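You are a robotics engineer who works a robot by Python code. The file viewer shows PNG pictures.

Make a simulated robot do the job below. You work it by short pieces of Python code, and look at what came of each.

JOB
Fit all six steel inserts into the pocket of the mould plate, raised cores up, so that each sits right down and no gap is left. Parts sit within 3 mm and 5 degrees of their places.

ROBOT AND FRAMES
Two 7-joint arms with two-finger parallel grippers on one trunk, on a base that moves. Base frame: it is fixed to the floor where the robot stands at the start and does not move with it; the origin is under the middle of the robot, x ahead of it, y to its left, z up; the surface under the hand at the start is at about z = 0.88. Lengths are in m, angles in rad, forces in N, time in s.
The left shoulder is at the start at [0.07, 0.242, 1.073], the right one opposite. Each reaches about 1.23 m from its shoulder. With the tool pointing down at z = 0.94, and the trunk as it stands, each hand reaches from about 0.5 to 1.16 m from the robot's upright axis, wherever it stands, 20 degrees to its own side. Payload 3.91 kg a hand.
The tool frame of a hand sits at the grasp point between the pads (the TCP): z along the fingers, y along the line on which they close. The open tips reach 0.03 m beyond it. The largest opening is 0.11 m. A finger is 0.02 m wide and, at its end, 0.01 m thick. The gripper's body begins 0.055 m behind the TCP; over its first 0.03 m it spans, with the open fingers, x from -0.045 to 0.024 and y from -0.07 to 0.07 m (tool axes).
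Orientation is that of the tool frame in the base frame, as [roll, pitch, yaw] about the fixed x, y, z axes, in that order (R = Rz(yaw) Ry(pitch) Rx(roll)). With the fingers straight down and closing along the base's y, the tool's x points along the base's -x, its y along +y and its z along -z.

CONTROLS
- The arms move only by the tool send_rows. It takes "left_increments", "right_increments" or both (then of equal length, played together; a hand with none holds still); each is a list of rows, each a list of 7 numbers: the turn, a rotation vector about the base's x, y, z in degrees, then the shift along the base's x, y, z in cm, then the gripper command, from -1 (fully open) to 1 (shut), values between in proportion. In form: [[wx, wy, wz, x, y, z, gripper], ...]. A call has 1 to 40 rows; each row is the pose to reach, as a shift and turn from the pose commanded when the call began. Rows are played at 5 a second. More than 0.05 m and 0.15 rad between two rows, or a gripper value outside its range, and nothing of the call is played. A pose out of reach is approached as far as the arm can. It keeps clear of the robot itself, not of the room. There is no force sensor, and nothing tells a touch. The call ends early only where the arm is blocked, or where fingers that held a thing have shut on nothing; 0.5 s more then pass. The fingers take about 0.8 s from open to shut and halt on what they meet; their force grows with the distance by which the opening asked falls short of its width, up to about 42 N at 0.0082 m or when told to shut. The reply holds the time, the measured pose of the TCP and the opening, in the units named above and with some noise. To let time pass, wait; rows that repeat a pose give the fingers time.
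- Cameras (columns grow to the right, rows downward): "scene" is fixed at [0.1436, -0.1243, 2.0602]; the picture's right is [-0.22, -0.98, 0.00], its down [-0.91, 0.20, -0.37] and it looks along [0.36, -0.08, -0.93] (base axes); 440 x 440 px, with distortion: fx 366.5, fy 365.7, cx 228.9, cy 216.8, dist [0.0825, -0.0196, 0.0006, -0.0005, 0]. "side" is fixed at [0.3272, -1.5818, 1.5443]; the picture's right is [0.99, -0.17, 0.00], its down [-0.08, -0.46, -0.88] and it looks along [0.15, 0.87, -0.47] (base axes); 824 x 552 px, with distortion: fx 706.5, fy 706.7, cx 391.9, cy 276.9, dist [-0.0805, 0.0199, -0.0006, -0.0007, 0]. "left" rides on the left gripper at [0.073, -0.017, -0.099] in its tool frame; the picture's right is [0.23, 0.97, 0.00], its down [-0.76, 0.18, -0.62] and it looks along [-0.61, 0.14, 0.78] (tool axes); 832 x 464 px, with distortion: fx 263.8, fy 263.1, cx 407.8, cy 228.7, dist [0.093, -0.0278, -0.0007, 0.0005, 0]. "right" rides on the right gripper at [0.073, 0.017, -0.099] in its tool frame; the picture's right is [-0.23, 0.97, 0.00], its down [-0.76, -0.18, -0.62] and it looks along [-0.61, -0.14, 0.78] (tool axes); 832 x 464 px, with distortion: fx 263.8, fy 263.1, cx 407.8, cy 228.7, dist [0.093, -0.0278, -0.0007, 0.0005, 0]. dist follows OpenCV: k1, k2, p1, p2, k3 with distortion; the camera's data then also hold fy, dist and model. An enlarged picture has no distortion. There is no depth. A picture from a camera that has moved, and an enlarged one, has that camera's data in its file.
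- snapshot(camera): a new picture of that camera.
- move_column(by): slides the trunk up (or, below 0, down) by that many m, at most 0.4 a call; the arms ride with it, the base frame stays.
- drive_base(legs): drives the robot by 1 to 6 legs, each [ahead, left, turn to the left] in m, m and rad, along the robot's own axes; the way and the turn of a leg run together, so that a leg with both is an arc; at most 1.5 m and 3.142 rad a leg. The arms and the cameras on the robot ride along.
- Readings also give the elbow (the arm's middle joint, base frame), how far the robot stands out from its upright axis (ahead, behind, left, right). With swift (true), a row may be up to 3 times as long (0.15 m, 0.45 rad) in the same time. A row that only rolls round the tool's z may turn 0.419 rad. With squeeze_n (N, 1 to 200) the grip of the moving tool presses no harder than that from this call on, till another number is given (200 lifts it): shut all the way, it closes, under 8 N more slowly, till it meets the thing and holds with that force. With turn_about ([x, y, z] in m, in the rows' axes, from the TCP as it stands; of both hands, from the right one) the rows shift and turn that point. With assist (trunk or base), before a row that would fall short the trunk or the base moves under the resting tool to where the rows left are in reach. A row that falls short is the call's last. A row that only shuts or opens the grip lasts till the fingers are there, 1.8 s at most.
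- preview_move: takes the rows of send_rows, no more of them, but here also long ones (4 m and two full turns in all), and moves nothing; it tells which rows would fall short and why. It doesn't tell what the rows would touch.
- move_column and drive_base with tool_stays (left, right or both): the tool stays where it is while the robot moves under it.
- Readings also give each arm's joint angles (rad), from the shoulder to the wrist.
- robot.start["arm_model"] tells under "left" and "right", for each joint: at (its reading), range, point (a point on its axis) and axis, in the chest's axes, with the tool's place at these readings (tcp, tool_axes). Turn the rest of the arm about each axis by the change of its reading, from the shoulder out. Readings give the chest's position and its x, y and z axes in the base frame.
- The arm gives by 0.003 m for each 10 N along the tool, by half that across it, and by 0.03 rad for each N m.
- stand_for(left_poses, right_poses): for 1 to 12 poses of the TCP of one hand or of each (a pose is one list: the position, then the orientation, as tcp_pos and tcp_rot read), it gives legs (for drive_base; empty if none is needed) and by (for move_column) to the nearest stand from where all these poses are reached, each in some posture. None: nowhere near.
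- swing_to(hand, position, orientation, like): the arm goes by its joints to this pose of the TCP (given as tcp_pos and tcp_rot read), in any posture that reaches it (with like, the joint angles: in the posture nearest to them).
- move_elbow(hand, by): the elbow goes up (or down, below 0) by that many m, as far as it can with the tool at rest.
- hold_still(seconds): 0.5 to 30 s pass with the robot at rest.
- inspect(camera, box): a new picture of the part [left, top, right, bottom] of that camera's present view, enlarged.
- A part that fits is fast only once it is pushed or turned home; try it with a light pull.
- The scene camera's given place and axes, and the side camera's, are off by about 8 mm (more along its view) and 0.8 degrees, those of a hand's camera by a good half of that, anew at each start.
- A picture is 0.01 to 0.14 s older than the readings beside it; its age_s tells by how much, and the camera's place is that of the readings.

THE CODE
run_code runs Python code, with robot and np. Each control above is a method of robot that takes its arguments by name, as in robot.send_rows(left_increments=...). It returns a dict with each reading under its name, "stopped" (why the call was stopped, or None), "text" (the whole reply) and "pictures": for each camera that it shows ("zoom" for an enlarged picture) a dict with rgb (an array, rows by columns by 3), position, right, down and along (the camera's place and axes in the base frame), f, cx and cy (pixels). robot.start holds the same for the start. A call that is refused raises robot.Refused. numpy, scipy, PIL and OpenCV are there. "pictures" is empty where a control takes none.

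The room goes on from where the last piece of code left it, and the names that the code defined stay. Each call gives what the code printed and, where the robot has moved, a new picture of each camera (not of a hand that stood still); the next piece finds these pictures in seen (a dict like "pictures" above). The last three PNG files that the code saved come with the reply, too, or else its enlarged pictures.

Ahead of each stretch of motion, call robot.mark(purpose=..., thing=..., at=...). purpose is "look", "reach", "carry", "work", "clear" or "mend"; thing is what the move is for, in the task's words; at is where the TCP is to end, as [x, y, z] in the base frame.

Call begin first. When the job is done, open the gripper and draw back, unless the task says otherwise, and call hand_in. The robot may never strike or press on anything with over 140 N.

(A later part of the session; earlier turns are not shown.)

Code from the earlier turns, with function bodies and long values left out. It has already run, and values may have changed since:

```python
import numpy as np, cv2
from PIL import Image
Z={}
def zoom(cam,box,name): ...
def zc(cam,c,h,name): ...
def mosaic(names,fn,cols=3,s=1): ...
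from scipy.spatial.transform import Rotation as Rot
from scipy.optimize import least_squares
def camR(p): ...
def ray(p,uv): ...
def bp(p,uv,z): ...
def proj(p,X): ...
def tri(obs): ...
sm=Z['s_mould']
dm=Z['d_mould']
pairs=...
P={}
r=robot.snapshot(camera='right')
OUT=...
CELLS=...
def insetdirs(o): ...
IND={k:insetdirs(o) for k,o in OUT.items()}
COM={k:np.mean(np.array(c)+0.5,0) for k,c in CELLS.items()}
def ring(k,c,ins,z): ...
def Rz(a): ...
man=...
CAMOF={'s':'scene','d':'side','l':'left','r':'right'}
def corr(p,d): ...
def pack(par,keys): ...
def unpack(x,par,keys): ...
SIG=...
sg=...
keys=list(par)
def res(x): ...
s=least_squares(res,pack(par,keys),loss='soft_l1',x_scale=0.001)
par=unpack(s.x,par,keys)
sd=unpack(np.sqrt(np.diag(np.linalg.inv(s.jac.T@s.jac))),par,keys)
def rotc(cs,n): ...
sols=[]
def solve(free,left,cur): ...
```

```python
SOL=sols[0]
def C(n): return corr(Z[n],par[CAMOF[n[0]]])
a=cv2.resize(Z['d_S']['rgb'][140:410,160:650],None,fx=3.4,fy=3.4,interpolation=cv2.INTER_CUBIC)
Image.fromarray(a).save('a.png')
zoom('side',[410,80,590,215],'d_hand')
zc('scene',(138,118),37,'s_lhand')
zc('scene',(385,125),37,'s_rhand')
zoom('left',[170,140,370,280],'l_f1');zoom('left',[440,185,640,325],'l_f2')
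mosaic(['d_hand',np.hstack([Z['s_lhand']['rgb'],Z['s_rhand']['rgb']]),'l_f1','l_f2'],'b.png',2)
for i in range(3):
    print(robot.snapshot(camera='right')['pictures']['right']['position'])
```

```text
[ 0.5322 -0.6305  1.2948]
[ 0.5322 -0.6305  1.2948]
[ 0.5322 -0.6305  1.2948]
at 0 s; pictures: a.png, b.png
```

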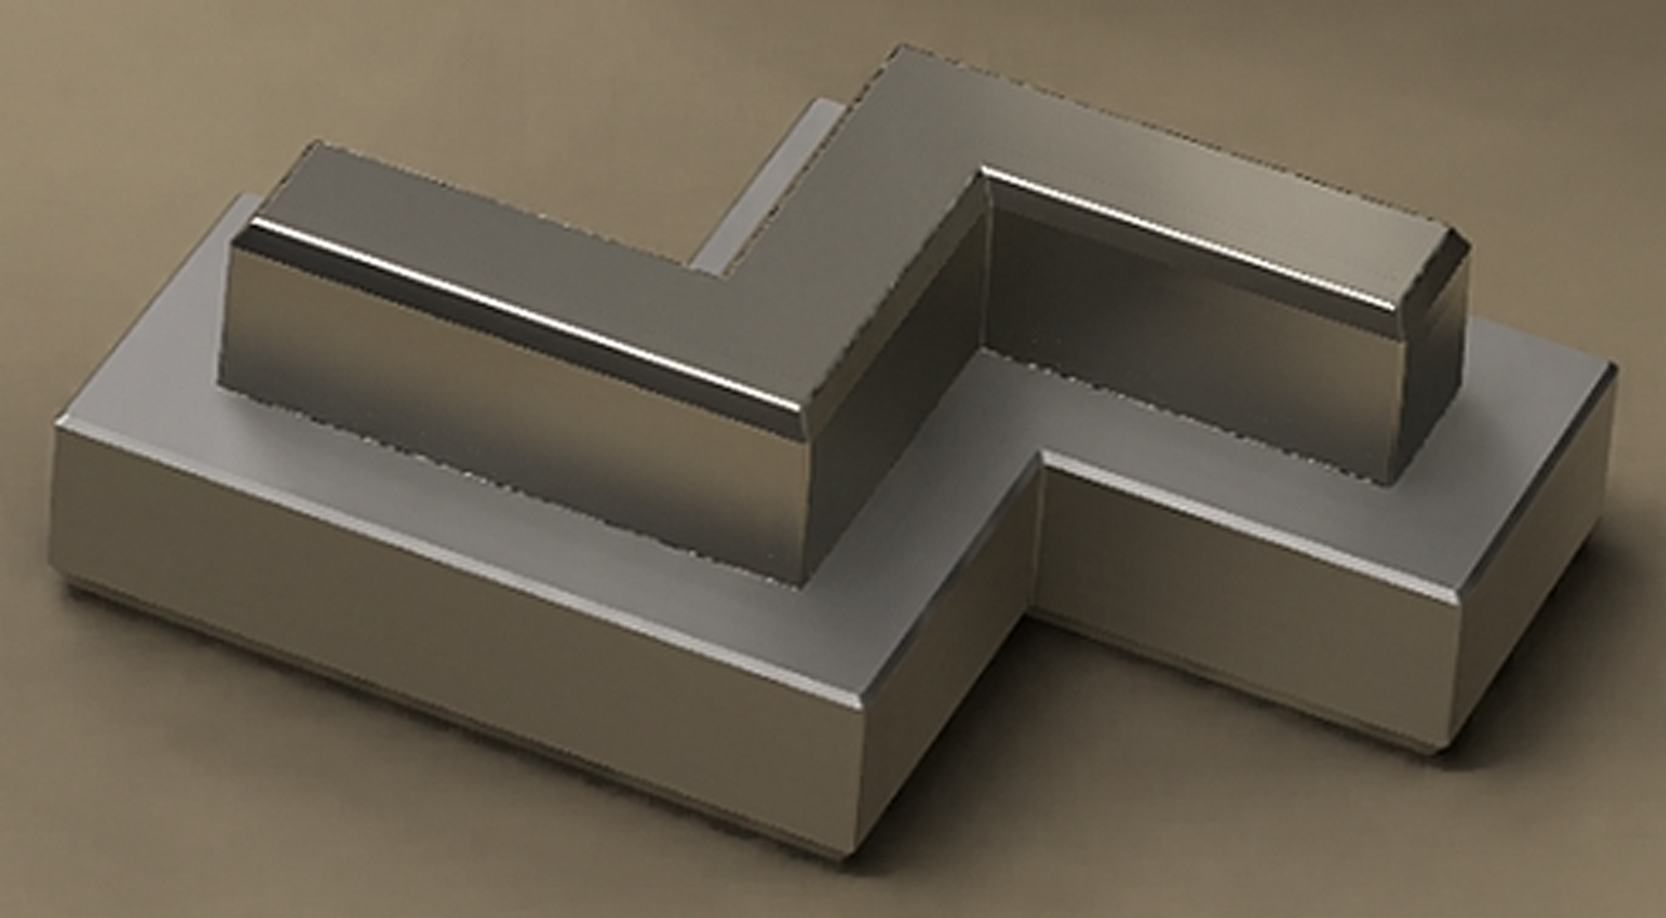

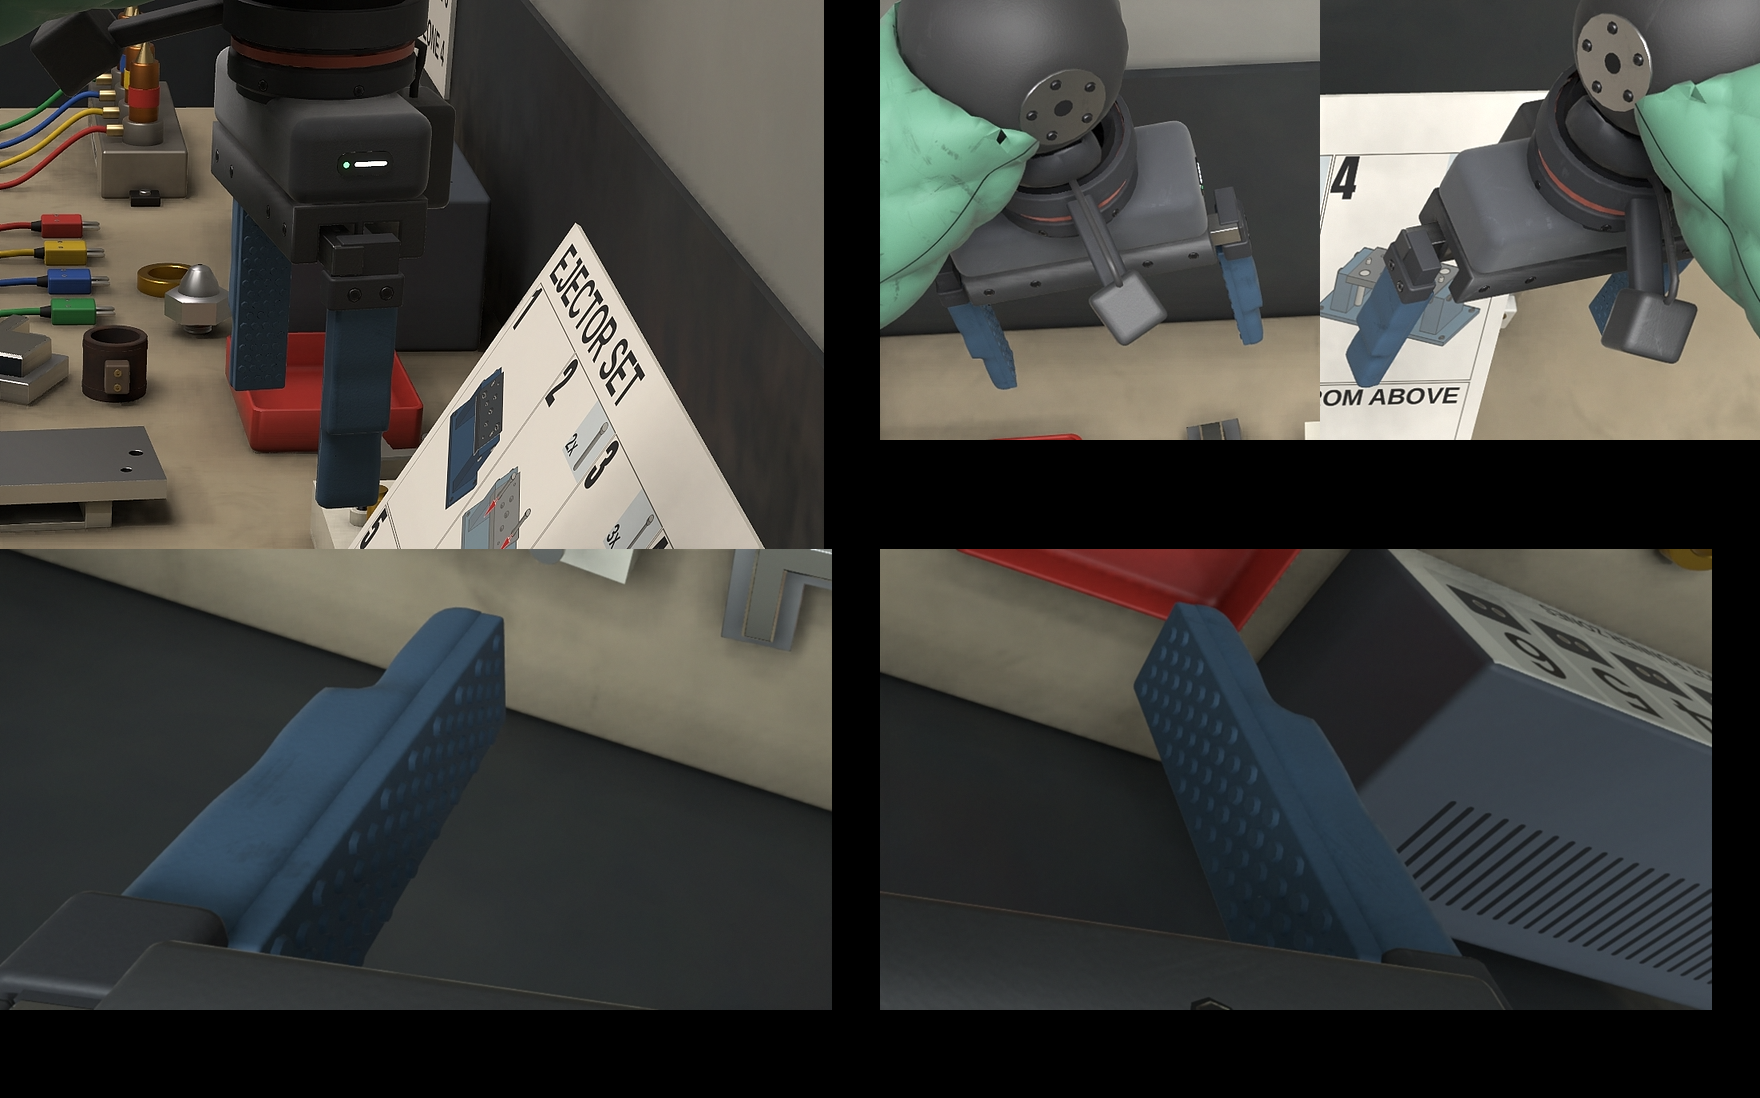

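```python
rings={'coretop':{(2,0):(252,218),(2,2):(802,405),(1,2):(982,168),(1,3):(1394,303),(0,3):(1449,227),(0,1):(905,45),(1,0):(320,142)},
'shoulder':{(2,0):(231,245),(2,2):(810,443),(1,3):(1404,342),(0,3):(1471,246)},
'corebot':{(2,0):(218,383),(2,2):(802,589),(1,2):(985,349),(1,3):(1392,485),(0,3):(1462,385)},
'basetop':{(2,0):(67,413),(2,2):(860,695),(1,2):(1040,450),(1,3):(1455,591),(0,3):(1610,362)},
'bevel':{(2,0):(56,425),(2,2):(862,711),(1,3):(1461,605),(0,3):(1619,369)},
'lower':{(2,0):(48,562),(2,2):(853,853),(1,3):(1449,745),(0,3):(1604,510)},
'bottom':{(2,0):(72,582),(2,2):(843,862),(1,3):(1433,756)}}
def f(x):
    r=[]
    for j,(n,m) in enumerate(rings.items()):
        X=ring('S',0.032,x[3+2*j],x[4+2*j])@Rz(x[2]).T+[x[0],x[1],0]
        uv=(np.array(list(m.values()))+0.5)/3.4-0.5+[160,140]
        r.append((proj(C('d_S'),X[[OUT['S'].index(c) for c in m]])-uv).ravel())
    r.append([(x[10]-0.895)*1e5])
    return np.concatenate(r)
s=least_squares(f,np.r_[par['S'],[0.004,0.895]*7],x_scale=0.001)
print(s.x[:3],np.std(s.fun))
for j,n in enumerate(rings):print(n,s.x[3+2*j]*1000,(s.x[4+2*j]-0.895)*1000)
def pose(r,h): return np.array(r[h+'_tcp_pos']),Rot.from_euler('xyz',r[h+'_tcp_rot']).as_matrix()
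p,R=pose(robot.start,'left')
for n,y in (('l_f1',-.055),('l_f2',.055),('d_hand',.055),('d_hand',-.064)):
    X=np.array([[.01,y,.03],[-.01,y,.03]])@R.T+p
    print(n,proj(Z[n],X).ravel(),proj(C(n),X).ravel())
for h in ('left','right'):
    p,R=pose(robot.start,h);c=robot.start['pictures'][h]
    print(h,R.T@(c['position']-p),'\n',R.T@camR(c))
S0={k:corr(v,par[k]) for k,v in robot.start['pictures'].items()}
print('board TL',tri([(S0['scene'],(247,106)),(S0['side'],(541,135)),(S0['right'],(794,317))]))
print('board BL',tri([(S0['scene'],(245,190)),(S0['side'],(458,255)),(S0['right'],(675,76))]))
print('board BR',tri([(S0['scene'],(365,188)),(S0['side'],(472,375)),(S0['right'],(357,95))]))
print('board TR',tri([(S0['scene'],(386,103)),(S0['side'],(593,222))]))
print('nozzle top',tri([(C('s_P'),(813-440,718-440)),(C('d_P'),(1118-824,750-549))]))
print('heater top',tri([(C('s_P'),(718-440,488-440)),(C('d_P'),(1431-824,859-549))]))
print('pin tops',tri([(C('s_mid'),(195,105)),(S0['left'],(314,137))]),tri([(C('s_mid'),(334,98)),(S0['left'],(189,90))]),tri([(C('s_mid'),(336,142)),(S0['left'],(183,39))]),tri([(C('s_mid'),(289,146)),(S0['left'],(232,60))]))
print('rack',tri([(C('s_mid'),(172,108)),(S0['left'],(338,150))]),tri([(C('s_mid'),(174,193)),(S0['left'],(355,81))]))
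print('rack',bp(C('s_mid'),[(172,108),(174,193),(367,183),(363,99)],0.915))
print('orange',bp(C('d_mould'),[(228,201),(298,201),(231,169),(296,169)],0.917))
X=Rz(par['M'][2])@[-0.0965,0.0645,0]+[par['M'][0],par['M'][1],0.917]
print(proj(C('d_mould'),[X,X-[0,0,.014],X-[0,0,.016]]))
```

```text
[ 0.6039 -0.8063 -2.2731] 0.4963356222300285
coretop 10.731771669029477 14.958663141289241
shoulder 9.474882425871241 12.97852140621436
corebot 9.08681619206498 0.4028815453944734
basetop 0.9549085391230766 -2.3089431477885114e-06
bevel 0.4285745678399457 -0.747996764570158
lower 0.3554799875623404 -13.420291488899672
bottom 1.6205222460261792 -15.639078566783592
l_f1 [513.3264  23.4448 514.2013 136.6448] [507.6276  36.193  509.3376 146.7831]
l_f2 [318.7664  18.9994 270.2095 110.6725] [303.8224  24.9594 257.528  115.0677]
d_hand [279.0763 115.6975 311.7395 114.2933] [269.1675  83.1427 301.8707  81.7082]
d_hand [334.5095 169.502  369.2194 167.9055] [324.6845 136.2842 359.429  134.6553]
left [ 0.0719 -0.0161 -0.1007] 
 [[ 0.2276 -0.7624 -0.6057]
 [ 0.9738  0.1778  0.142 ]
 [-0.0006 -0.6222  0.7829]]
right [ 0.0725  0.0167 -0.099 ] 
 [[-0.229  -0.7617 -0.6061]
 [ 0.9734 -0.1785 -0.1434]
 [ 0.001  -0.6229  0.7823]]
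board TL (array([ 0.834 , -0.3388,  1.1446]), [np.float64(2.4), np.float64(2.2), np.float64(0.3)])
board BL (array([ 0.6864, -0.3103,  0.8848]), [np.float64(1.2), np.float64(0.3), np.float64(1.5)])
board BR (array([ 0.6042, -0.7217,  0.8841]), [np.float64(0.5), np.float64(1.3), np.float64(1.4)])
board TR (array([ 0.7568, -0.7451,  1.1426]), [np.float64(0.7), np.float64(0.7)])
nozzle top (array([0.5781, 0.1339, 0.9927]), [np.float64(0.3), np.float64(0.3)])
heater top (array([0.7275, 0.1824, 0.9191]), [np.float64(0.1), np.float64(0.1)])
pin tops (array([ 0.8477, -0.111 ,  0.9529]), [np.float64(1.2), np.float64(1.2)]) (array([ 0.8317, -0.2301,  0.9481]), [np.float64(1.1), np.float64(1.1)]) (array([ 0.7878, -0.2226,  0.9495]), [np.float64(1.0), np.float64(1.0)]) (array([ 0.7929, -0.1831,  0.9507]), [np.float64(0.0), np.float64(0.0)])
rack (array([ 0.8724, -0.0903,  0.917 ]), [np.float64(0.9), np.float64(0.9)]) (array([ 0.7907, -0.0771,  0.9117]), [np.float64(1.3), np.float64(1.3)])
rack [[ 0.8744 -0.0907  0.915 ]
 [ 0.7894 -0.0784  0.915 ]
 [ 0.7629 -0.2443  0.915 ]
 [ 0.847  -0.2589  0.915 ]]
orange [[ 0.4843 -0.2889  0.917 ]
 [ 0.5151 -0.2942  0.917 ]
 [ 0.4901 -0.2555  0.917 ]
 [ 0.5193 -0.2605  0.917 ]]
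[[437.8746 138.257 ]
 [437.6126 165.5862]
 [437.5754 169.4709]]
at 0 s; pictures: none, as the robot has not moved
```

```python
from scipy.ndimage import map_coordinates, gaussian_filter1d
import time
def grab(cam,X,zf=6,margin=6):
    p=robot.snapshot(camera=cam)['pictures'][cam];H,W=p['rgb'].shape[:2]
    q={k:p[k] for k in('position','right','down','along')}
    c=(np.array(X)-p['position'])@camR(p);c=c[c[:,2]>0.02];n=c[:,:2]/c[:,2:]
    lim=ray(p,[(0,H/2),(W/2,0),(W,H/2),(W/2,H)])@camR(p);lim=lim[:,:2]/lim[:,2:]
    lo=np.maximum(n.min(0)-margin/p['f'],lim.min(0));hi=np.minimum(n.max(0)+margin/p['f'],lim.max(0))
    F=p['f']*zf;size=np.ceil((hi-lo)*F).astype(int);q.update(f=F,cx=-lo[0]*F,cy=-lo[1]*F)
    g=np.array([[a,b,1] for a in np.linspace(lo[0],hi[0],5) for b in np.linspace(lo[1],hi[1],5)])
    uv=proj(p,g@camR(p).T+p['position']);a=np.maximum(uv.min(0),0);b=np.minimum(uv.max(0),[W,H])
    tw,th=W/zf,H/zf
    def starts(a,b,t,M):
        if b-a<=t*0.95:return [np.clip((a+b-t)/2,0,M-t)]
        k=int(np.ceil((b-a-t*0.95)/(t*0.85)))+1;return np.clip(np.linspace(a-1,b-t+1,k),0,M-t)
    img=np.zeros((size[1],size[0],3),np.float32);wt=np.zeros(size[::-1],np.float32)
    for x0 in starts(a[0],b[0],tw,W):
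        for y0 in starts(a[1],b[1],th,H):
            z=robot.inspect(camera=cam,box=[int(x0),int(y0),min(W,int(np.ceil(x0+tw))),min(H,int(np.ceil(y0+th)))])['pictures']['zoom']
            s=F/z['f'];A=np.array([[s,0,q['cx']-s*z['cx']],[0,s,q['cy']-s*z['cy']]])
            h,w=z['rgb'].shape[:2];m=np.minimum.outer(np.minimum(np.arange(h),np.arange(h)[::-1]),np.minimum(np.arange(w),np.arange(w)[::-1])).astype(np.float32)
            m=cv2.warpAffine(np.clip(m-2,0,60),A,tuple(map(int,size)))
            img+=cv2.warpAffine(z['rgb'].astype(np.float32),A,tuple(map(int,size)),flags=cv2.INTER_CUBIC)*m[...,None];wt+=m
    q['rgb']=np.clip(img/np.maximum(wt,1e-6)[...,None],0,255).astype(np.uint8);q['ok']=wt>0;q['cam']=cam
    return q
def capt(r):
    xs=np.unique(np.round(r[:,0],6));ys=np.unique(np.round(r[:,1],6));T=[];z=r[0,2]
    for x0,x1 in zip(xs,xs[1:]):
        for y0,y1 in zip(ys,ys[1:]):
            if cv2.pointPolygonTest((r[:,:2]*1000).astype(np.float32),(float(x0+x1)*500,float(y0+y1)*500),False)>0:
                T+=[[(x0,y0,z),(x1,y0,z),(x1,y1,z)],[(x0,y0,z),(x1,y1,z),(x0,y1,z)]]
    return T
def loft(rs):
    T=[]
    for a,b in zip(rs,rs[1:]):
        for i in range(len(a)):j=(i+1)%len(a);T+=[[a[i],a[j],b[j]],[a[i],b[j],b[i]]]
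    return T
def rect(a,b,z,c=(0,0)):return np.array([[-a,-b,z],[a,-b,z],[a,b,z],[-a,b,z]])+[c[0],c[1],0]
def getrings(k,q):
    c=q['cell'][0]
    if k=='M':
        m=q['mdim'];o=(-1.5*c,-0.5*c)
        return [rect(m[2],m[3],-0.038),rect(m[2],m[3],0),rect(m[0],m[1],0),rect(m[0],m[1],-0.016),rect(m[4],m[4],-0.016,o),rect(m[4],m[4],m[5],o),rect(m[6],m[6],m[7],o)]
    return [ring(k,c,i,z) for i,z in q['prof'].reshape(-1,2)]
def getedges(k,q):
    rs=getrings(k,q);E=[]
    hs,vs=((1,2,5,6),((0,1),(4,5))) if k=='M' else ((1,2,3,4,5,6),((1,2),(4,5)))
    for i in hs:E.append(np.stack([rs[i],np.roll(rs[i],-1,0)],1))
    for i,j in vs:E.append(np.stack([rs[i],rs[j]],1))
    return np.concatenate(E)
def getmesh(k,q):
    rs=getrings(k,q)
    if k=='M':return np.array(loft(rs[:4])+capt(rs[3])+loft(rs[4:])+capt(rs[6]),float)
    return np.array(loft(rs)+capt(rs[-1]),float)
def PR(x):return Rot.from_euler('xyz',x[3:6]).as_matrix()
def W(x,X):return X@PR(x).T+x[:3]
def box(lo,hi):
    c=(np.array(lo)+hi)/2;h=np.abs(np.array(hi)-lo)/2;a=rect(h[0],h[1],lo[2],c);b=rect(h[0],h[1],hi[2],c)
    return loft([a,b])+capt(a)+capt(b)
def handmesh(p,R,op,m=0.003):
    T=box([-.045-m,-.07,-.2],[.024+m,.07,-.055+m])
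    for s in(1,-1):
        T+=box([-.01-m,s*(op/2-m*.6),0],[.01+m,s*(op/2+.01+m),.03+m*.6])+box([-.012-m,s*(op/2-m*.6),-.056],[.012+m,s*(op/2+.016+m),.008])
    return np.array(T,float)@R.T+p
def visible(X,o,T):
    d=o-X;L=np.linalg.norm(d,axis=1);d=d/L[:,None]
    e1=T[:,1]-T[:,0];e2=T[:,2]-T[:,0]
    h=np.cross(d[:,None],e2[None]);a=(e1[None]*h).sum(2);a[np.abs(a)<1e-14]=1e-14
    s=X[:,None]-T[None,:,0];u=(s*h).sum(2)/a;qq=np.cross(s,e1[None]);v=(d[:,None]*qq).sum(2)/a;t=(e2[None]*qq).sum(2)/a
    return ~((u>=0)&(v>=0)&(u+v<=1)&(t>1e-4)&(t<L[:,None])).any(1)
Q=dict(cell=np.array([.032]),prof=np.array([1.6,-16,.4,-13.5,.4,-.7,.95,0,9.1,.1,9.4,13,10.7,15])/1000,mdim=np.array([96.5,64.5,137.3,87.6,15.6,-1,14.6,0])/1000,table=np.array([.879]))
PRI={'cell':(Q['cell'].copy(),np.array([.0002])),'prof':(Q['prof'].copy(),np.array([.01,.01,.15,.4,.15,.2,.2,.001,.3,.2,.3,.4,.3,.4])/1000),'mdim':(Q['mdim'].copy(),np.array([.5,.5,1,1,.3,.7,.7,.7])/1000),'table':(np.array([.88]),np.array([.004]))}
for c in SIG:Q[c]=par[c].copy();PRI[c]=(np.zeros(6),SIG[c])
for k in OUT:Q[k+'0']=np.r_[par[k][:2],.895,0,0,par[k][2]]
Q['M0']=np.r_[par['M'][:2],.917,0,0,par['M'][2]]
VIEWS={}
def vcam(v,q):
    d=q[v['pic']['cam']]
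    if v.get('noise'):d=d+q[v['noise']]
    return corr(v['pic'],d)
def samples(v,q,step=.008):
    c=vcam(v,q);T=[W(q[o],getmesh(o[0],q)) for o in v['objs']]
    if v.get('occ') is not None:T.append(v['occ'])
    T=np.concatenate(T);out={}
    for o in v['objs']:
        E=W(q[o],getedges(o[0],q));idx=[];t0=[];t1=[]
        for i,(a,b) in enumerate(E):
            L=np.linalg.norm(b-a);n=max(1,int(round(L/step)));ts=np.linspace(.0012/L,1-.0012/L,n+1)
            idx+=[i]*n;t0+=list(ts[:-1]);t1+=list(ts[1:])
        idx=np.array(idx);A=E[idx,0]+(E[idx,1]-E[idx,0])*np.array(t0)[:,None];B=E[idx,0]+(E[idx,1]-E[idx,0])*np.array(t1)[:,None]
        ok=visible(A,c['position'],T)&visible(B,c['position'],T)&((A-c['position'])@c['along']>.03)&((B-c['position'])@c['along']>.03)
        out[o]=(idx[ok],proj(c,A[ok]),proj(c,B[ok]),c['f']/((A[ok]-c['position'])@c['along'])/1000) if ok.any() else (idx[ok],np.zeros((0,2)),np.zeros((0,2)),np.zeros(0))
    return out
def measure(v,q,rad):
    im=v.setdefault('g',np.sqrt(v['pic']['rgb'].astype(np.float32)+10)*20);okm=v['pic']['ok'];v['obs']={}
    for o,(idx,A,B,sc) in samples(v,q).items():
        I=[];U=[];SS=[]
        for i,a,b,s in zip(idx,A,B,sc):
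            L=np.linalg.norm(b-a)
            if L<4:continue
            n=np.array([a[1]-b[1],b[0]-a[0]])/L;r=max(1.5,rad*s);ds=np.arange(-np.ceil(r)-3,np.ceil(r)+3.1,.5)
            G=(a+(b-a)*np.linspace(0,1,12)[:,None])[None]+ds[:,None,None]*n
            if G.min()<1 or G[...,0].max()>okm.shape[1]-2 or G[...,1].max()>okm.shape[0]-2 or not okm[G[...,1].astype(int),G[...,0].astype(int)].all():continue
            pr=cv2.remap(im,G[...,0].astype(np.float32),G[...,1].astype(np.float32),cv2.INTER_LINEAR).mean(1)
            g=np.linalg.norm(gaussian_filter1d(pr,1.5,axis=0,order=1),axis=1)*2
            pk=np.where((g[1:-1]>g[:-2])&(g[1:-1]>=g[2:])&(g[1:-1]>3)&(np.abs(ds[1:-1])<=r))[0]+1
            if not len(pk):continue
            j=pk[np.argmax(np.minimum(g[pk],12)*np.exp(-(ds[pk]/r)**2*1.5))]
            d=ds[j]+.25*(g[j-1]-g[j+1])/(g[j-1]-2*g[j]+g[j+1])
            I.append(i);U.append((a+b)/2+n*d);SS.append(np.hypot(1.0,.2*s))
        if I:v['obs'][o]=(np.array(I),np.array(U),np.array(SS))
def vres(v,q):
    c=vcam(v,q);R=camR(c);r=[np.zeros(0)]
    for o,(I,U,SS) in v['obs'].items():
        E=(W(q[o],getedges(o[0],q))-c['position'])@R;l=np.cross(E[:,0],E[:,1]);l/=np.linalg.norm(l[:,:2],axis=1)[:,None]
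        r.append((l[I]*np.c_[U-[c['cx'],c['cy']],np.full(len(U),c['f'])]).sum(1)/SS)
    r=np.concatenate(r);return np.sign(r)*np.sqrt(np.log1p(r*r))
def pres(q,keys):
    r=[]
    for k in keys:
        if k in PRI:r.append((q[k]-PRI[k][0])/PRI[k][1])
        elif k[0]=='M':r.append(np.r_[q[k][3:5]/2e-4,(q[k][2]-q['table'][0]-.038)/.001])
        elif k[1]=='0':r.append(np.r_[q[k][3:5]/2e-4,(q[k][2]-q['table'][0]-.016)/5e-5])
        elif k[1]=='p':r.append(np.r_[q[k][3:5]/2e-4,(q[k][2]-q['M0'][2])/1e-4])
        else:r.append(q[k][3:5]/.05)
    return np.concatenate(r)
def adjust(vs,keys,its=6):
    vs=[VIEWS[n] for n in vs];x=pack(Q,keys);own=[k for k in keys for _ in Q[k]]
    dep=[set(v['obs'])|{v['pic']['cam'],v.get('noise'),'cell','prof','mdim'} for v in vs]
    for it in range(its):
        q=unpack(x,Q,keys);r0=[vres(v,q) for v in vs]+[pres(q,keys)];r=np.concatenate(r0)
        if it%2==0:
            J=np.zeros((len(r),len(x)))
            for j in range(len(x)):
                y=x.copy();y[j]+=1e-7;q=unpack(y,Q,keys)
                J[:,j]=(np.concatenate([vres(v,q) if own[j] in d else a for v,d,a in zip(vs,dep,r0)]+[pres(q,keys)])-r)/1e-7
            Hh=J.T@J+np.eye(len(x))*100
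        dx=np.linalg.solve(Hh,J.T@r)
        for st in(1,.5,.25,.1,0):
            q=unpack(x-st*dx,Q,keys);r1=np.concatenate([vres(v,q) for v in vs]+[pres(q,keys)])
            if r1@r1<=r@r:break
        x=x-st*dx
    Q.update({k:a.copy() for k,a in unpack(x,Q,keys).items()})
    return unpack(np.sqrt(np.diag(np.linalg.inv(Hh))),Q,keys)
def fit(vs,keys,rads=(1.2,.8,.5),allv=None):
    for rad in rads:
        for n in vs:measure(VIEWS[n],Q,rad)
        sd=adjust(allv or vs,keys)
    return sd
def overlay(n,s=1):
    v=VIEWS[n];im=cv2.resize(v['pic']['rgb'],None,fx=s,fy=s,interpolation=cv2.INTER_CUBIC if s>=1 else cv2.INTER_AREA)
    for o,(idx,A,B,sc) in samples(v,Q).items():
        for a,b in zip(A,B):
            a,b=a*.75+b*.25,a*.25+b*.75
            cv2.line(im,tuple(np.round(((a+.5)*s-.5)*16).astype(int).tolist()),tuple(np.round(((b+.5)*s-.5)*16).astype(int).tolist()),(255,0,0) if o[0]!='M' else(0,255,0),1,cv2.LINE_AA,4)
    return im
def pts(*os):return np.concatenate([W(Q[o],np.concatenate(getrings(o[0],Q))) for o in os])
t=time.time()
for cam,ks in dict(scene='LSOVPIM',side='LSOM',right='SOL',left='VP').items():
    for k in ks:VIEWS[cam+'_'+k]=dict(pic=grab(cam,pts(k+'0')),objs=[k+'0'])
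print(time.time()-t)
keys=list(Q);sd=fit(list(VIEWS),keys,(1.2,.7));print(time.time()-t)
for k in keys:print(k,Q[k]*1000,np.round(sd[k]*1000,2))
mosaic([overlay('scene_M',1.3),overlay('side_M',1.3),overlay('right_S'),overlay('left_V',1.3)],'a.png',2)
```

```text
25.79925274848938
27.21210741996765
cell [31.9991] [0.08]
prof [  1.6    -16.       0.2702 -13.6541   0.4391  -0.9216   0.7756   0.       9.0449   0.1734   9.2929  12.9351  10.791   15.0346] [0.01 0.01 0.05 0.1  0.03 0.07 0.03 0.   0.05 0.08 0.04 0.07 0.04 0.07]
mdim [ 96.7147  64.5247 136.9882  87.5039  15.7704  -1.1493  14.7661  -0.0209] [0.24 0.16 0.33 0.21 0.1  0.22 0.1  0.16]
table [879.6189] [2.1]
scene [-1.5445  0.0806 16.0946  3.7152  7.2148 -0.7418] [2.38 2.52 3.01 1.46 1.13 2.1 ]
side [ 0.6877  5.8035 -0.2414 -7.3762  1.9143  2.9495] [3.22 2.06 3.46 0.38 2.02 1.23]
left [ 2.1038 -0.3862 -3.4267  5.2453 -0.4001  5.118 ] [2.16 2.05 2.29 2.49 1.92 1.97]
right [-0.2678  3.2627 -1.9614 -1.4655 -1.5692 -4.136 ] [2.   1.87 2.16 1.86 1.51 1.79]
L0 [  518.8661  -614.2538   895.6141    -0.0158    -0.0022 -2597.9603] [2.06 1.97 2.1  0.2  0.2  2.66]
S0 [  602.8472  -806.5093   895.623     -0.009     -0.0138 -2272.3244] [2.16 2.14 2.1  0.2  0.2  2.45]
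O0 [  707.1529  -198.9003   895.6206     0.004     -0.0032 -1921.3962] [2.2  2.   2.1  0.2  0.2  2.73]
V0 [  859.0349   -23.9061   895.6178     0.0078    -0.004  -1580.0123] [2.45 2.23 2.1  0.2  0.2  2.88]
P0 [  660.9572   218.0871   895.6191    -0.004     -0.0008 -2209.6626] [2.63 2.42 2.1  0.2  0.2  2.7 ]
I0 [  564.0455   300.1149   895.6185    -0.0118    -0.0021 -1910.687 ] [2.73 2.54 2.1  0.2  0.2  3.34]
M0 [  509.2677  -323.5842   917.72       0.0315     0.0232 -1729.779 ] [2.09 1.91 2.08 0.2  0.19 2.3 ]
at 0 s; pictures: a.png
```

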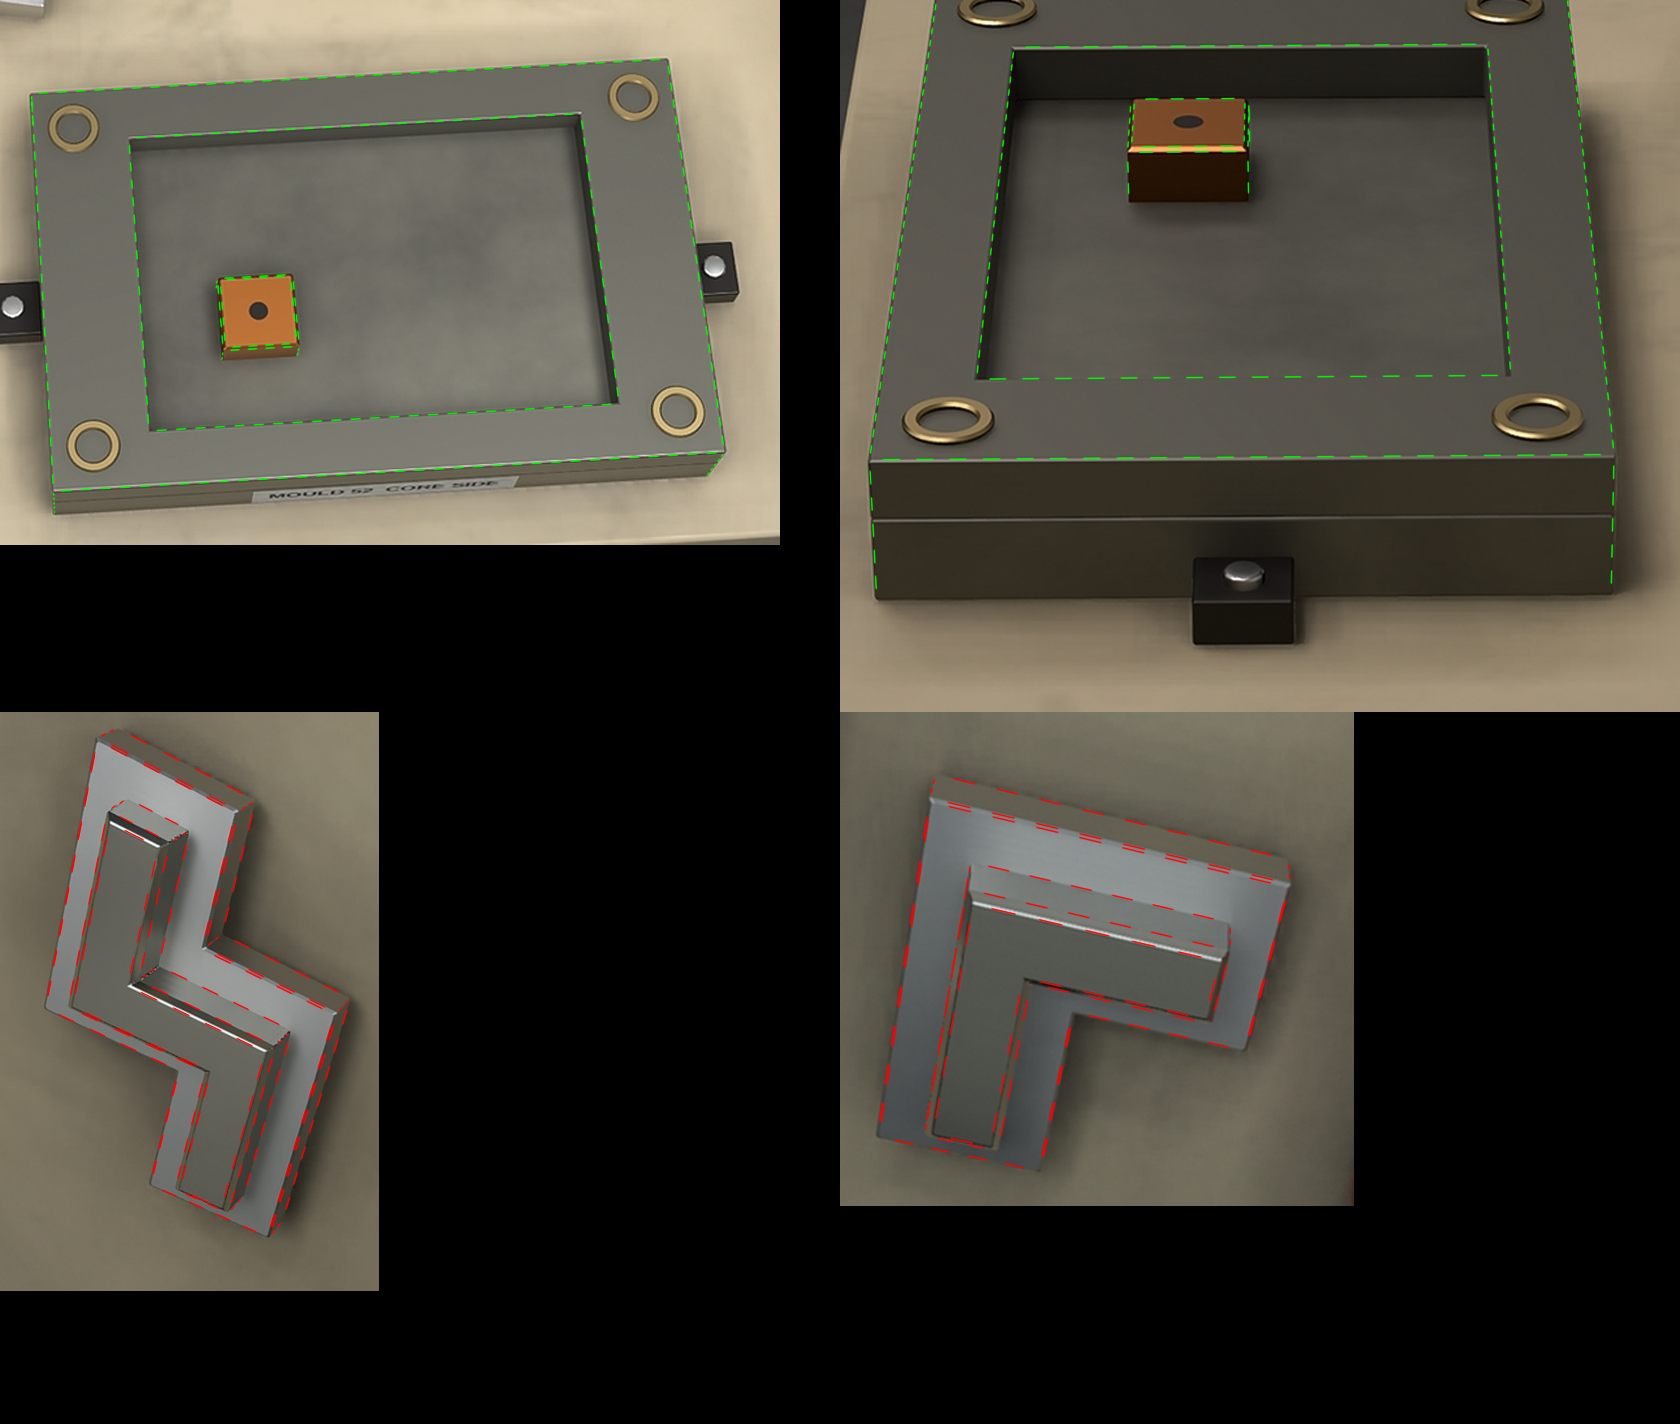

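```python
GR=dict(L=((.5,1.25),-90,.0136),S=((1,1.5),-90,.0456),O=((1,1),-90,.0456),V=((1.5,1.14),-90,.0136),P=((1.75,1),0,.0456),I=((1.5,.5),180,.0136))
NR={k:SOL[k][0] for k in SOL};NR['S']+=2
def Rh(h):return Rz(h)@np.diag([1.,-1,-1])
def head(R):return np.degrees(np.arctan2(R[1,0],R[0,0]))%360
def grasp(k,x,dz=0):
    g=GR[k];return W(x,np.r_[(np.array(g[0])-COM[k])*.032,.032+dz]),Rh(x[5]+np.radians(g[1]))
def target(k,M=None,off=(0,0)):
    M=Q['M0'] if M is None else M
    c=(np.mean(list(SOL[k][1]),0)+.5-[3,2])*Q['cell'][0]+off
    return np.r_[W(M,np.r_[c,0]),0,0,M[5]+NR[k]*np.pi/2]
for k in GR:
    a,b=grasp(k,Q[k+'0']),grasp(k,target(k));print(k,a[0],round(head(a[1])),b[0],round(head(b[1])))
def camtool(h):
    s=1 if h=='right' else -1;t=np.array([.073,.017*s,-.099]);d=-t[:2]/np.linalg.norm(t[:2])
    al=np.r_[d*.6226,.7825];al/=np.linalg.norm(al);ri=np.r_[d[1],-d[0],0]
    return t,np.stack([ri,np.cross(al,ri),al],1)
def tcp_from_cam(h,p):
    t,Rc=camtool(h);R=camR(p)@Rc.T;return p['position']-R@t,R
CMD={};OPEN={'left':.11,'right':.11}
for h in('left','right'):
    a=tcp_from_cam(h,robot.start['pictures'][h]);print(h,a[0],Rot.from_matrix(a[1]).as_euler('xyz'),robot.start[h+'_tcp_pos'])
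    CMD[h]=(a[0].copy(),Rh(np.pi))
def row(h,p,R,op):
    return [*map(float,np.degrees(Rot.from_matrix(R@CMD[h][1].T).as_rotvec())),*map(float,(p-CMD[h][0])*100),float(np.clip(1-op/.055,-1,1))]
for h,ks in(('right','LSO'),('left','VIP')):
    rows=[]
    for k in ks:rows+=[row(h,*grasp(k,Q[k+'0']),.11),row(h,*grasp(k,target(k)),.11)]
    try:
        r=robot.preview_move(**{h+'_increments':rows});print(r)
    except robot.Refused as e:print(e)
print('fixture',tri([(S0['scene'],(401,214)),(S0['side'],(391,350))]))
zc('scene',(395,225),44,'s_fix')
```

```text
L [ 0.5257 -0.6101  0.9276] 121 [ 0.478  -0.3672  0.9497] 171
S [ 0.6028 -0.8065  0.9276] 140 [ 0.5383 -0.3444  0.9497] 81
O [ 0.7072 -0.1989  0.9276] 160 [ 0.4777 -0.3185  0.9497] 171
V [ 0.8687 -0.0347  0.9276] 179 [ 0.4713 -0.2572  0.9497] 81
P [0.6626 0.2149 0.9276] 233 [ 0.5497 -0.2734  0.9497] 81
I [0.564  0.3001 0.9276] 71 [ 0.5124 -0.4051  0.9497] 171
left [ 0.7953 -0.0176  1.1525] [ 3.1386 -0.0007  3.1408] [0.7943, -0.0186, 1.1508]
right [ 0.6052 -0.6475  1.1958] [3.1411 0.0001 3.141 ] [0.6047, -0.6469, 1.1958]
{'stopped': None, 'text': 'every row is in reach', 'every row is in reach': '', 'pictures': {}}
{'stopped': None, 'text': 'every row is in reach', 'every row is in reach': '', 'pictures': {}}
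fixture (array([ 0.4652, -0.7548,  0.9677]), [np.float64(3.9), np.float64(3.9)])
at 0 s; pictures: scene, side, 072_zoom.png
```

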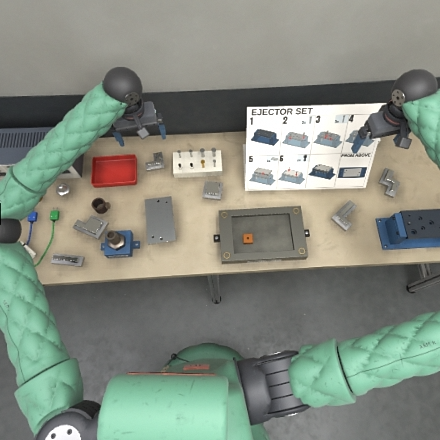

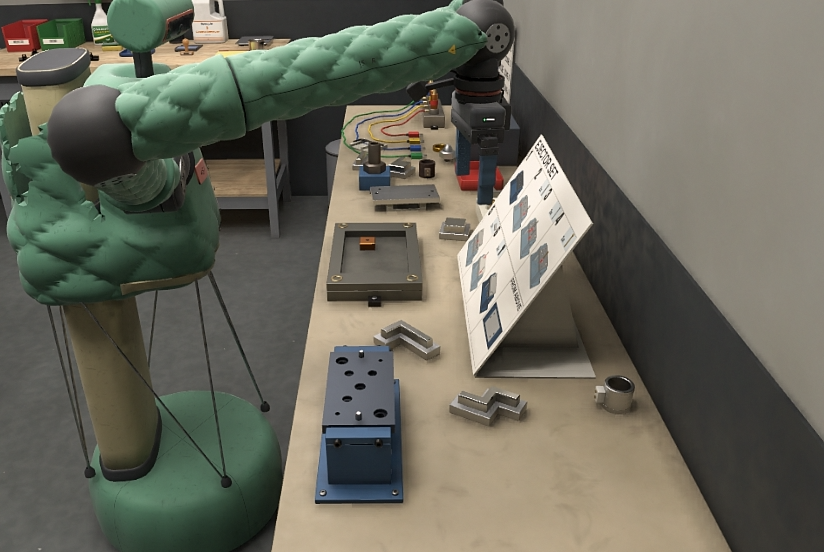

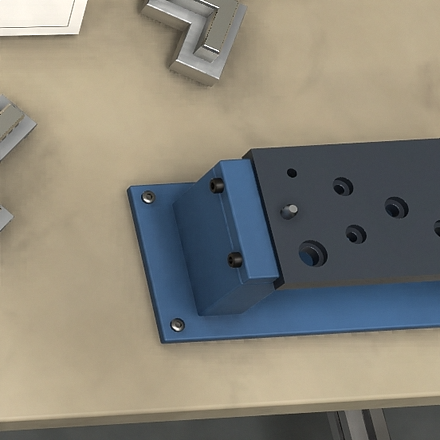

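```python
from scipy.interpolate import BSpline
ss=lambda t:(lambda u:u*u*(3-2*u))(np.clip(t,0,1))
LOG=[]
def plan(h,way,R1,op1=None,v=.2,w=.62,d0=0.,d1=0.,opw=None):
    p0,R0=CMD[h];op0=OPEN[h];op1=op0 if op1 is None else op1
    cp=np.array([p0]+list(way));k=min(2,len(cp)-1);kn=np.r_[[0]*k,np.linspace(0,1,len(cp)-k+1),[1]*k]
    X=BSpline(kn,cp,k)(np.linspace(0,1,600));s=np.r_[0,np.cumsum(np.linalg.norm(np.diff(X,axis=0),axis=1))];L=s[-1]
    rv=Rot.from_matrix(R1@R0.T).as_rotvec();fr=ss((s-d0)/(L-d0-d1))
    a,b=opw or(d0,d1);fo=ss((s-a)/(L-a-b))
    tau=np.r_[0,np.cumsum(((np.diff(s)/v)**4+(np.diff(fr)*np.linalg.norm(rv)/w)**4)**.25)]
    n=max(2,int(np.ceil(tau[-1]/.2))+2);sp=np.minimum(1,np.minimum(np.arange(n)+1,np.arange(n,0,-1))/3);T=np.cumsum(sp)/sp.sum()*tau[-1]
    return [(np.array([np.interp(t,tau,X[:,i]) for i in range(3)]),Rot.from_rotvec(rv*np.interp(t,tau,fr)).as_matrix()@R0,op0+(op1-op0)*np.interp(t,tau,fo)) for t in T]
def play(kw={},**tr):
    global last
    n=max(map(len,tr.values()));assert n<=40,n
    tr={h:t+[t[-1]]*(n-len(t)) for h,t in tr.items()}
    r=robot.send_rows(**{h+'_increments':[row(h,*a) for a in t] for h,t in tr.items()},**kw);last=r
    for h,t in tr.items():
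        CMD[h]=t[-1][:2];OPEN[h]=t[-1][2];p,R=pose(r,h)
        print(h,n,'rows t',r['clock'],'cmd',CMD[h][0],'err mm',(p-CMD[h][0])*1000,'mrad',np.round(Rot.from_matrix(R@CMD[h][1].T).as_rotvec()*1000,1),'open',r[h+'_opening'],'elbow',r[h+'_elbow'],'q',r[h+'_joint angles'],'chest',r['chest position'])
    LOG.append(({k:a for k,a in r.items() if k!='pictures'},dict(CMD)))
    if r['stopped']:print('STOPPED',r['text'])
    return r
def mark(purpose,thing,p):robot.mark(purpose=purpose,thing=thing,at=[float(a) for a in p])
def handview(h,name,objs,X=None,zf=3):
    pic=grab(h,pts(*objs) if X is None else X,zf,12);p,R=tcp_from_cam(h,pic)
    Q['n_'+name]=np.zeros(6);PRI['n_'+name]=(np.zeros(6),np.r_[[.0005]*3,[.0012]*3])
    VIEWS[name]=dict(pic=pic,objs=objs,noise='n_'+name,occ=handmesh(p,R,last[h+'_opening']),tcp=(p,R),cmd=CMD[h])
    print(name,'cam-tcp minus cmd mm',(p-CMD[h][0])*1000,'mrad',Rot.from_matrix(R@CMD[h][1].T).as_rotvec()*1000)
for h in('left','right'):
    Q['n_'+h]=np.zeros(6);PRI['n_'+h]=(np.zeros(6),np.r_[[.0005]*3,[.0012]*3])
    for n,v in VIEWS.items():
        if v['pic']['cam']==h:v['noise']='n_'+h
NAME=dict(L='L-shaped steel insert',S='S-shaped steel insert',O='square steel insert',V='corner steel insert',P='P-shaped steel insert',I='straight steel insert')
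p,R=grasp('L',Q['L0'],.04)
mark('reach',NAME['L'],grasp('L',Q['L0'])[0])
r=play(right=plan('right',[p+[0,0,.12],p],R,.04,d1=.01))
print(r['text'],r['pictures'].keys())
handview('right','hL',['L0'])
mosaic([overlay('hL',1.5)],'a.png',1)
```

```text
right 12 rows t 3.7 cmd [ 0.5257 -0.6101  0.9676] err mm [-1.7135  1.6167  1.3859] mrad [1.7 2.9 3.6] open 0.04 elbow [0.0419, -0.7609, 1.2298] q [0.384, 1.887, -0.4, 2.103, 1.82, -1.422, 1.419] chest [0.0076, -0.0044, 1.0718]
clock: 3.7
left_tcp_pos: [0.7943, -0.0182, 1.1507]
left_tcp_rot: [3.139, -0.002, 3.14]
left_opening: 0.1101
left_joint angles: [1.653, 0.342, -1.155, 1.513, 1.623, -2.014, 1.199]
left_elbow: [0.5869, 0.3912, 1.1324]
right_tcp_pos: [0.524, -0.6085, 0.969]
right_tcp_rot: [-3.14, -0.003, 2.118]
right_opening: 0.04
right_joint angles: [0.384, 1.887, -0.4, 2.103, 1.82, -1.422, 1.419]
right_elbow: [0.0419, -0.7609, 1.2298]
right joints allow a turn about the tool's z of: [1.92, -4.363]
trunk travel left (down, up): [-0.518, 0.422]
robot x, y, heading: [-0.0007, -0.0011, 0.004]
stands out: [0.855, 0.27, 0.482, 0.856]
chest position: [0.0076, -0.0044, 1.0718]
chest axes: [[1.0, 0.0, -0.0079], [0.0, 1.0, 0.0039], [0.0079, -0.0039, 1.0]] dict_keys([])
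hL cam-tcp minus cmd mm [-1.3192  1.4268  1.7534] mrad [1.4599 1.2341 1.498 ]
at 4 s; pictures: scene, right, side, a.png
```

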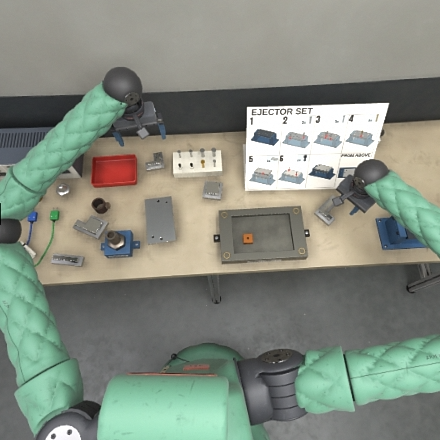

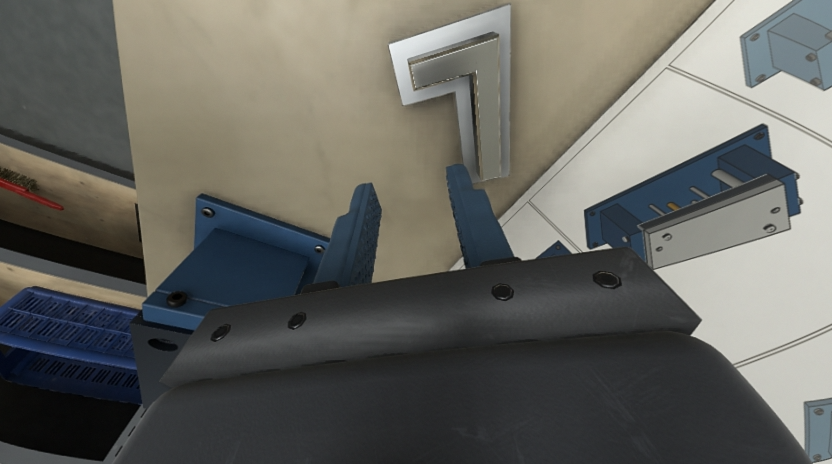

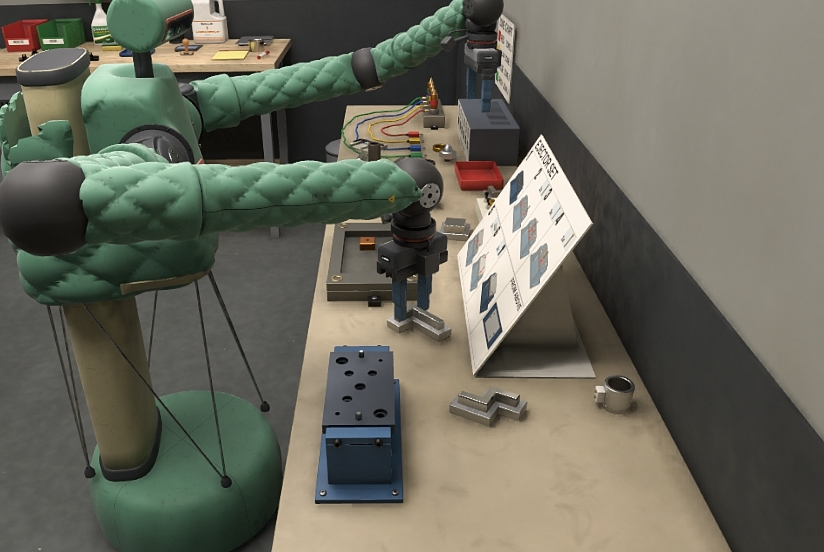

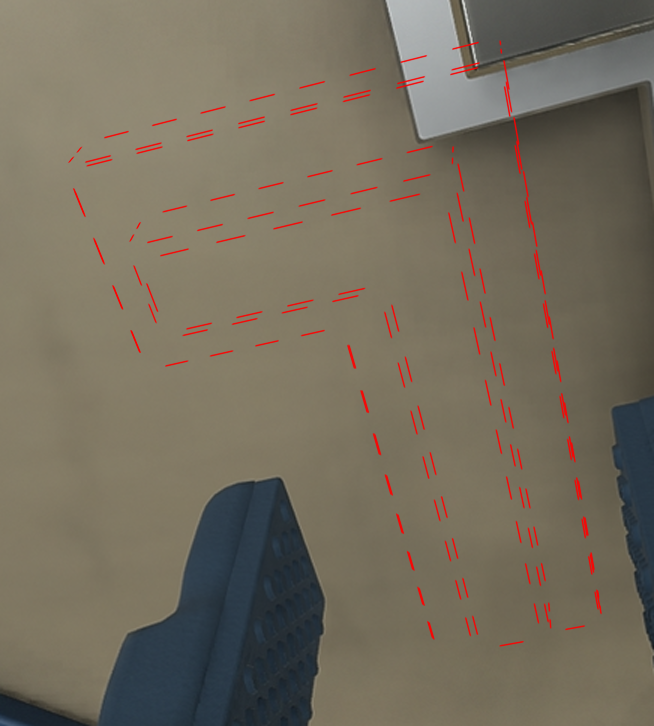

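```python
del VIEWS['hL'];Q.pop('n_hL')
Q['L0a']=Q['L0'].copy()
def retire(old,new):
    Q[new]=Q[old].copy()
    for v in VIEWS.values():
        if old in v['objs']:
            v['objs']=[new if o==old else o for o in v['objs']]
            if old in v.get('obs',{}):v['obs'][new]=v['obs'].pop(old)
retire('L0','L0a')
def initpose(k,c,m,z):
    X=bp(c,list(m.values()),z)[:,:2];U=(np.array(list(m.keys()))-COM[k])*0.032
    a=(U-U.mean(0))@[1,1j];b=(X-X.mean(0))@[1,1j];th=np.angle(np.sum(b*a.conj()))
    return np.r_[X.mean(0)-Rz(th)[:2,:2]@U.mean(0),z,0,0,th]
Q['L0']=initpose('L',corr(seen['right'],Q['right']),{(0,0):(511,5),(2,0):(388,44),(2,1):(403,105),(1,1):(455,93),(0,3):(509,175)},.8956)
print(Q['L0'],Q['L0']-Q['L0a'])
handview('right','hL',['L0'])
VIEWS['side_L2']=dict(pic=grab('side',np.r_[pts('L0'),[CMD['right'][0]]]),objs=['L0'],occ=VIEWS['hL']['occ'])
fit(['hL'],['L0'],(2,1,.6));print(Q['L0'])
keys=list(Q);sd=fit(['hL','side_L2'],keys,(1.5,1,.6),list(VIEWS))
for k in keys:print(k,Q[k]*1000,np.round(sd[k]*1000,2))
mosaic([overlay('hL',1.5),overlay('side_L2',1.5)],'a.png',2)
d=[np.clip(np.abs(cv2.GaussianBlur(seen[c]['rgb'],(3,3),0).astype(int)-cv2.GaussianBlur(robot.start['pictures'][c]['rgb'],(3,3),0))*4,0,255).astype(np.uint8) for c in('scene','side')]
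mosaic(d,'b.png',2)
```

```text
[ 0.5494 -0.5679  0.8956  0.      0.     -2.5863] [ 0.0305  0.0464 -0.      0.      0.      0.0117]
hL cam-tcp minus cmd mm [-1.3192  1.4268  1.7534] mrad [1.4599 1.2341 1.498 ]
[ 0.5493 -0.5678  0.8956 -0.      0.     -2.5789]
cell [31.9581] [0.06]
prof [  1.6    -16.       0.2626 -13.6619   0.4232  -0.8984   0.7582   0.       9.0294   0.2316   9.2751  12.9719  10.7844  15.0364] [0.01 0.01 0.04 0.09 0.03 0.06 0.03 0.   0.04 0.08 0.03 0.07 0.03 0.07]
mdim [ 96.6251  64.4654 136.8576  87.422   15.7575  -1.135   14.752   -0.0091] [0.2  0.13 0.28 0.17 0.1  0.22 0.1  0.16]
table [880.3404] [2.]
scene [-0.5442  0.8656 16.1142  3.6438  7.3137 -0.5337] [1.8  2.05 2.66 1.45 1.13 2.12]
side [-0.6566  5.5506 -0.0933 -7.3691  1.9444  3.3195] [2.59 1.83 2.47 0.37 2.04 1.22]
left [ 1.5051 -1.3122 -4.73    5.2654 -0.7475  4.8577] [1.46 1.75 1.87 2.61 2.16 2.21]
right [-0.9119  1.8503 -3.1219 -2.404  -1.6645 -4.1205] [0.84 1.38 1.61 1.77 1.81 2.04]
L0 [  547.9109  -566.2884   896.3442     0.0112     0.0237 -2578.99  ] [0.8  0.8  2.   0.2  0.2  2.78]
S0 [  601.2632  -806.7955   896.3396    -0.0081    -0.0116 -2272.6556] [1.   0.94 2.   0.2  0.2  2.46]
O0 [  705.5933  -199.7801   896.3387     0.0066    -0.0004 -1921.3989] [1.15 1.08 2.   0.2  0.2  2.74]
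V0 [  857.3838   -24.9869   896.3388     0.008     -0.0045 -1580.265 ] [1.55 1.43 2.   0.2  0.2  2.9 ]
P0 [  659.5442   216.8274   896.3405    -0.0059    -0.0015 -2210.0043] [1.92 1.7  2.   0.2  0.2  2.7 ]
I0 [  562.7498   298.7992   896.34      -0.0119    -0.0019 -1910.9224] [2.08 1.84 2.   0.2  0.2  3.35]
M0 [  507.8719  -324.2914   918.4731     0.0259     0.0243 -1730.0014] [0.96 0.92 1.99 0.2  0.19 2.32]
n_left [ 0.0418 -0.0364 -0.0739  0.3033 -0.0431  0.2798] [0.49 0.5  0.5  1.17 1.17 1.17]
n_right [-0.0764  0.2515 -0.145   0.0139 -0.0909  0.1263] [0.49 0.46 0.45 1.12 1.11 1.11]
L0a [  517.3996  -614.6825   896.3407    -0.0181    -0.0043 -2598.2354] [0.82 0.81 2.   0.2  0.2  2.67]
n_hL [ 0.051  -0.2001  0.0962 -0.1523 -0.005  -0.3637] [0.49 0.46 0.45 1.14 1.14 1.13]
at 4 s; pictures: a.png, b.png
```

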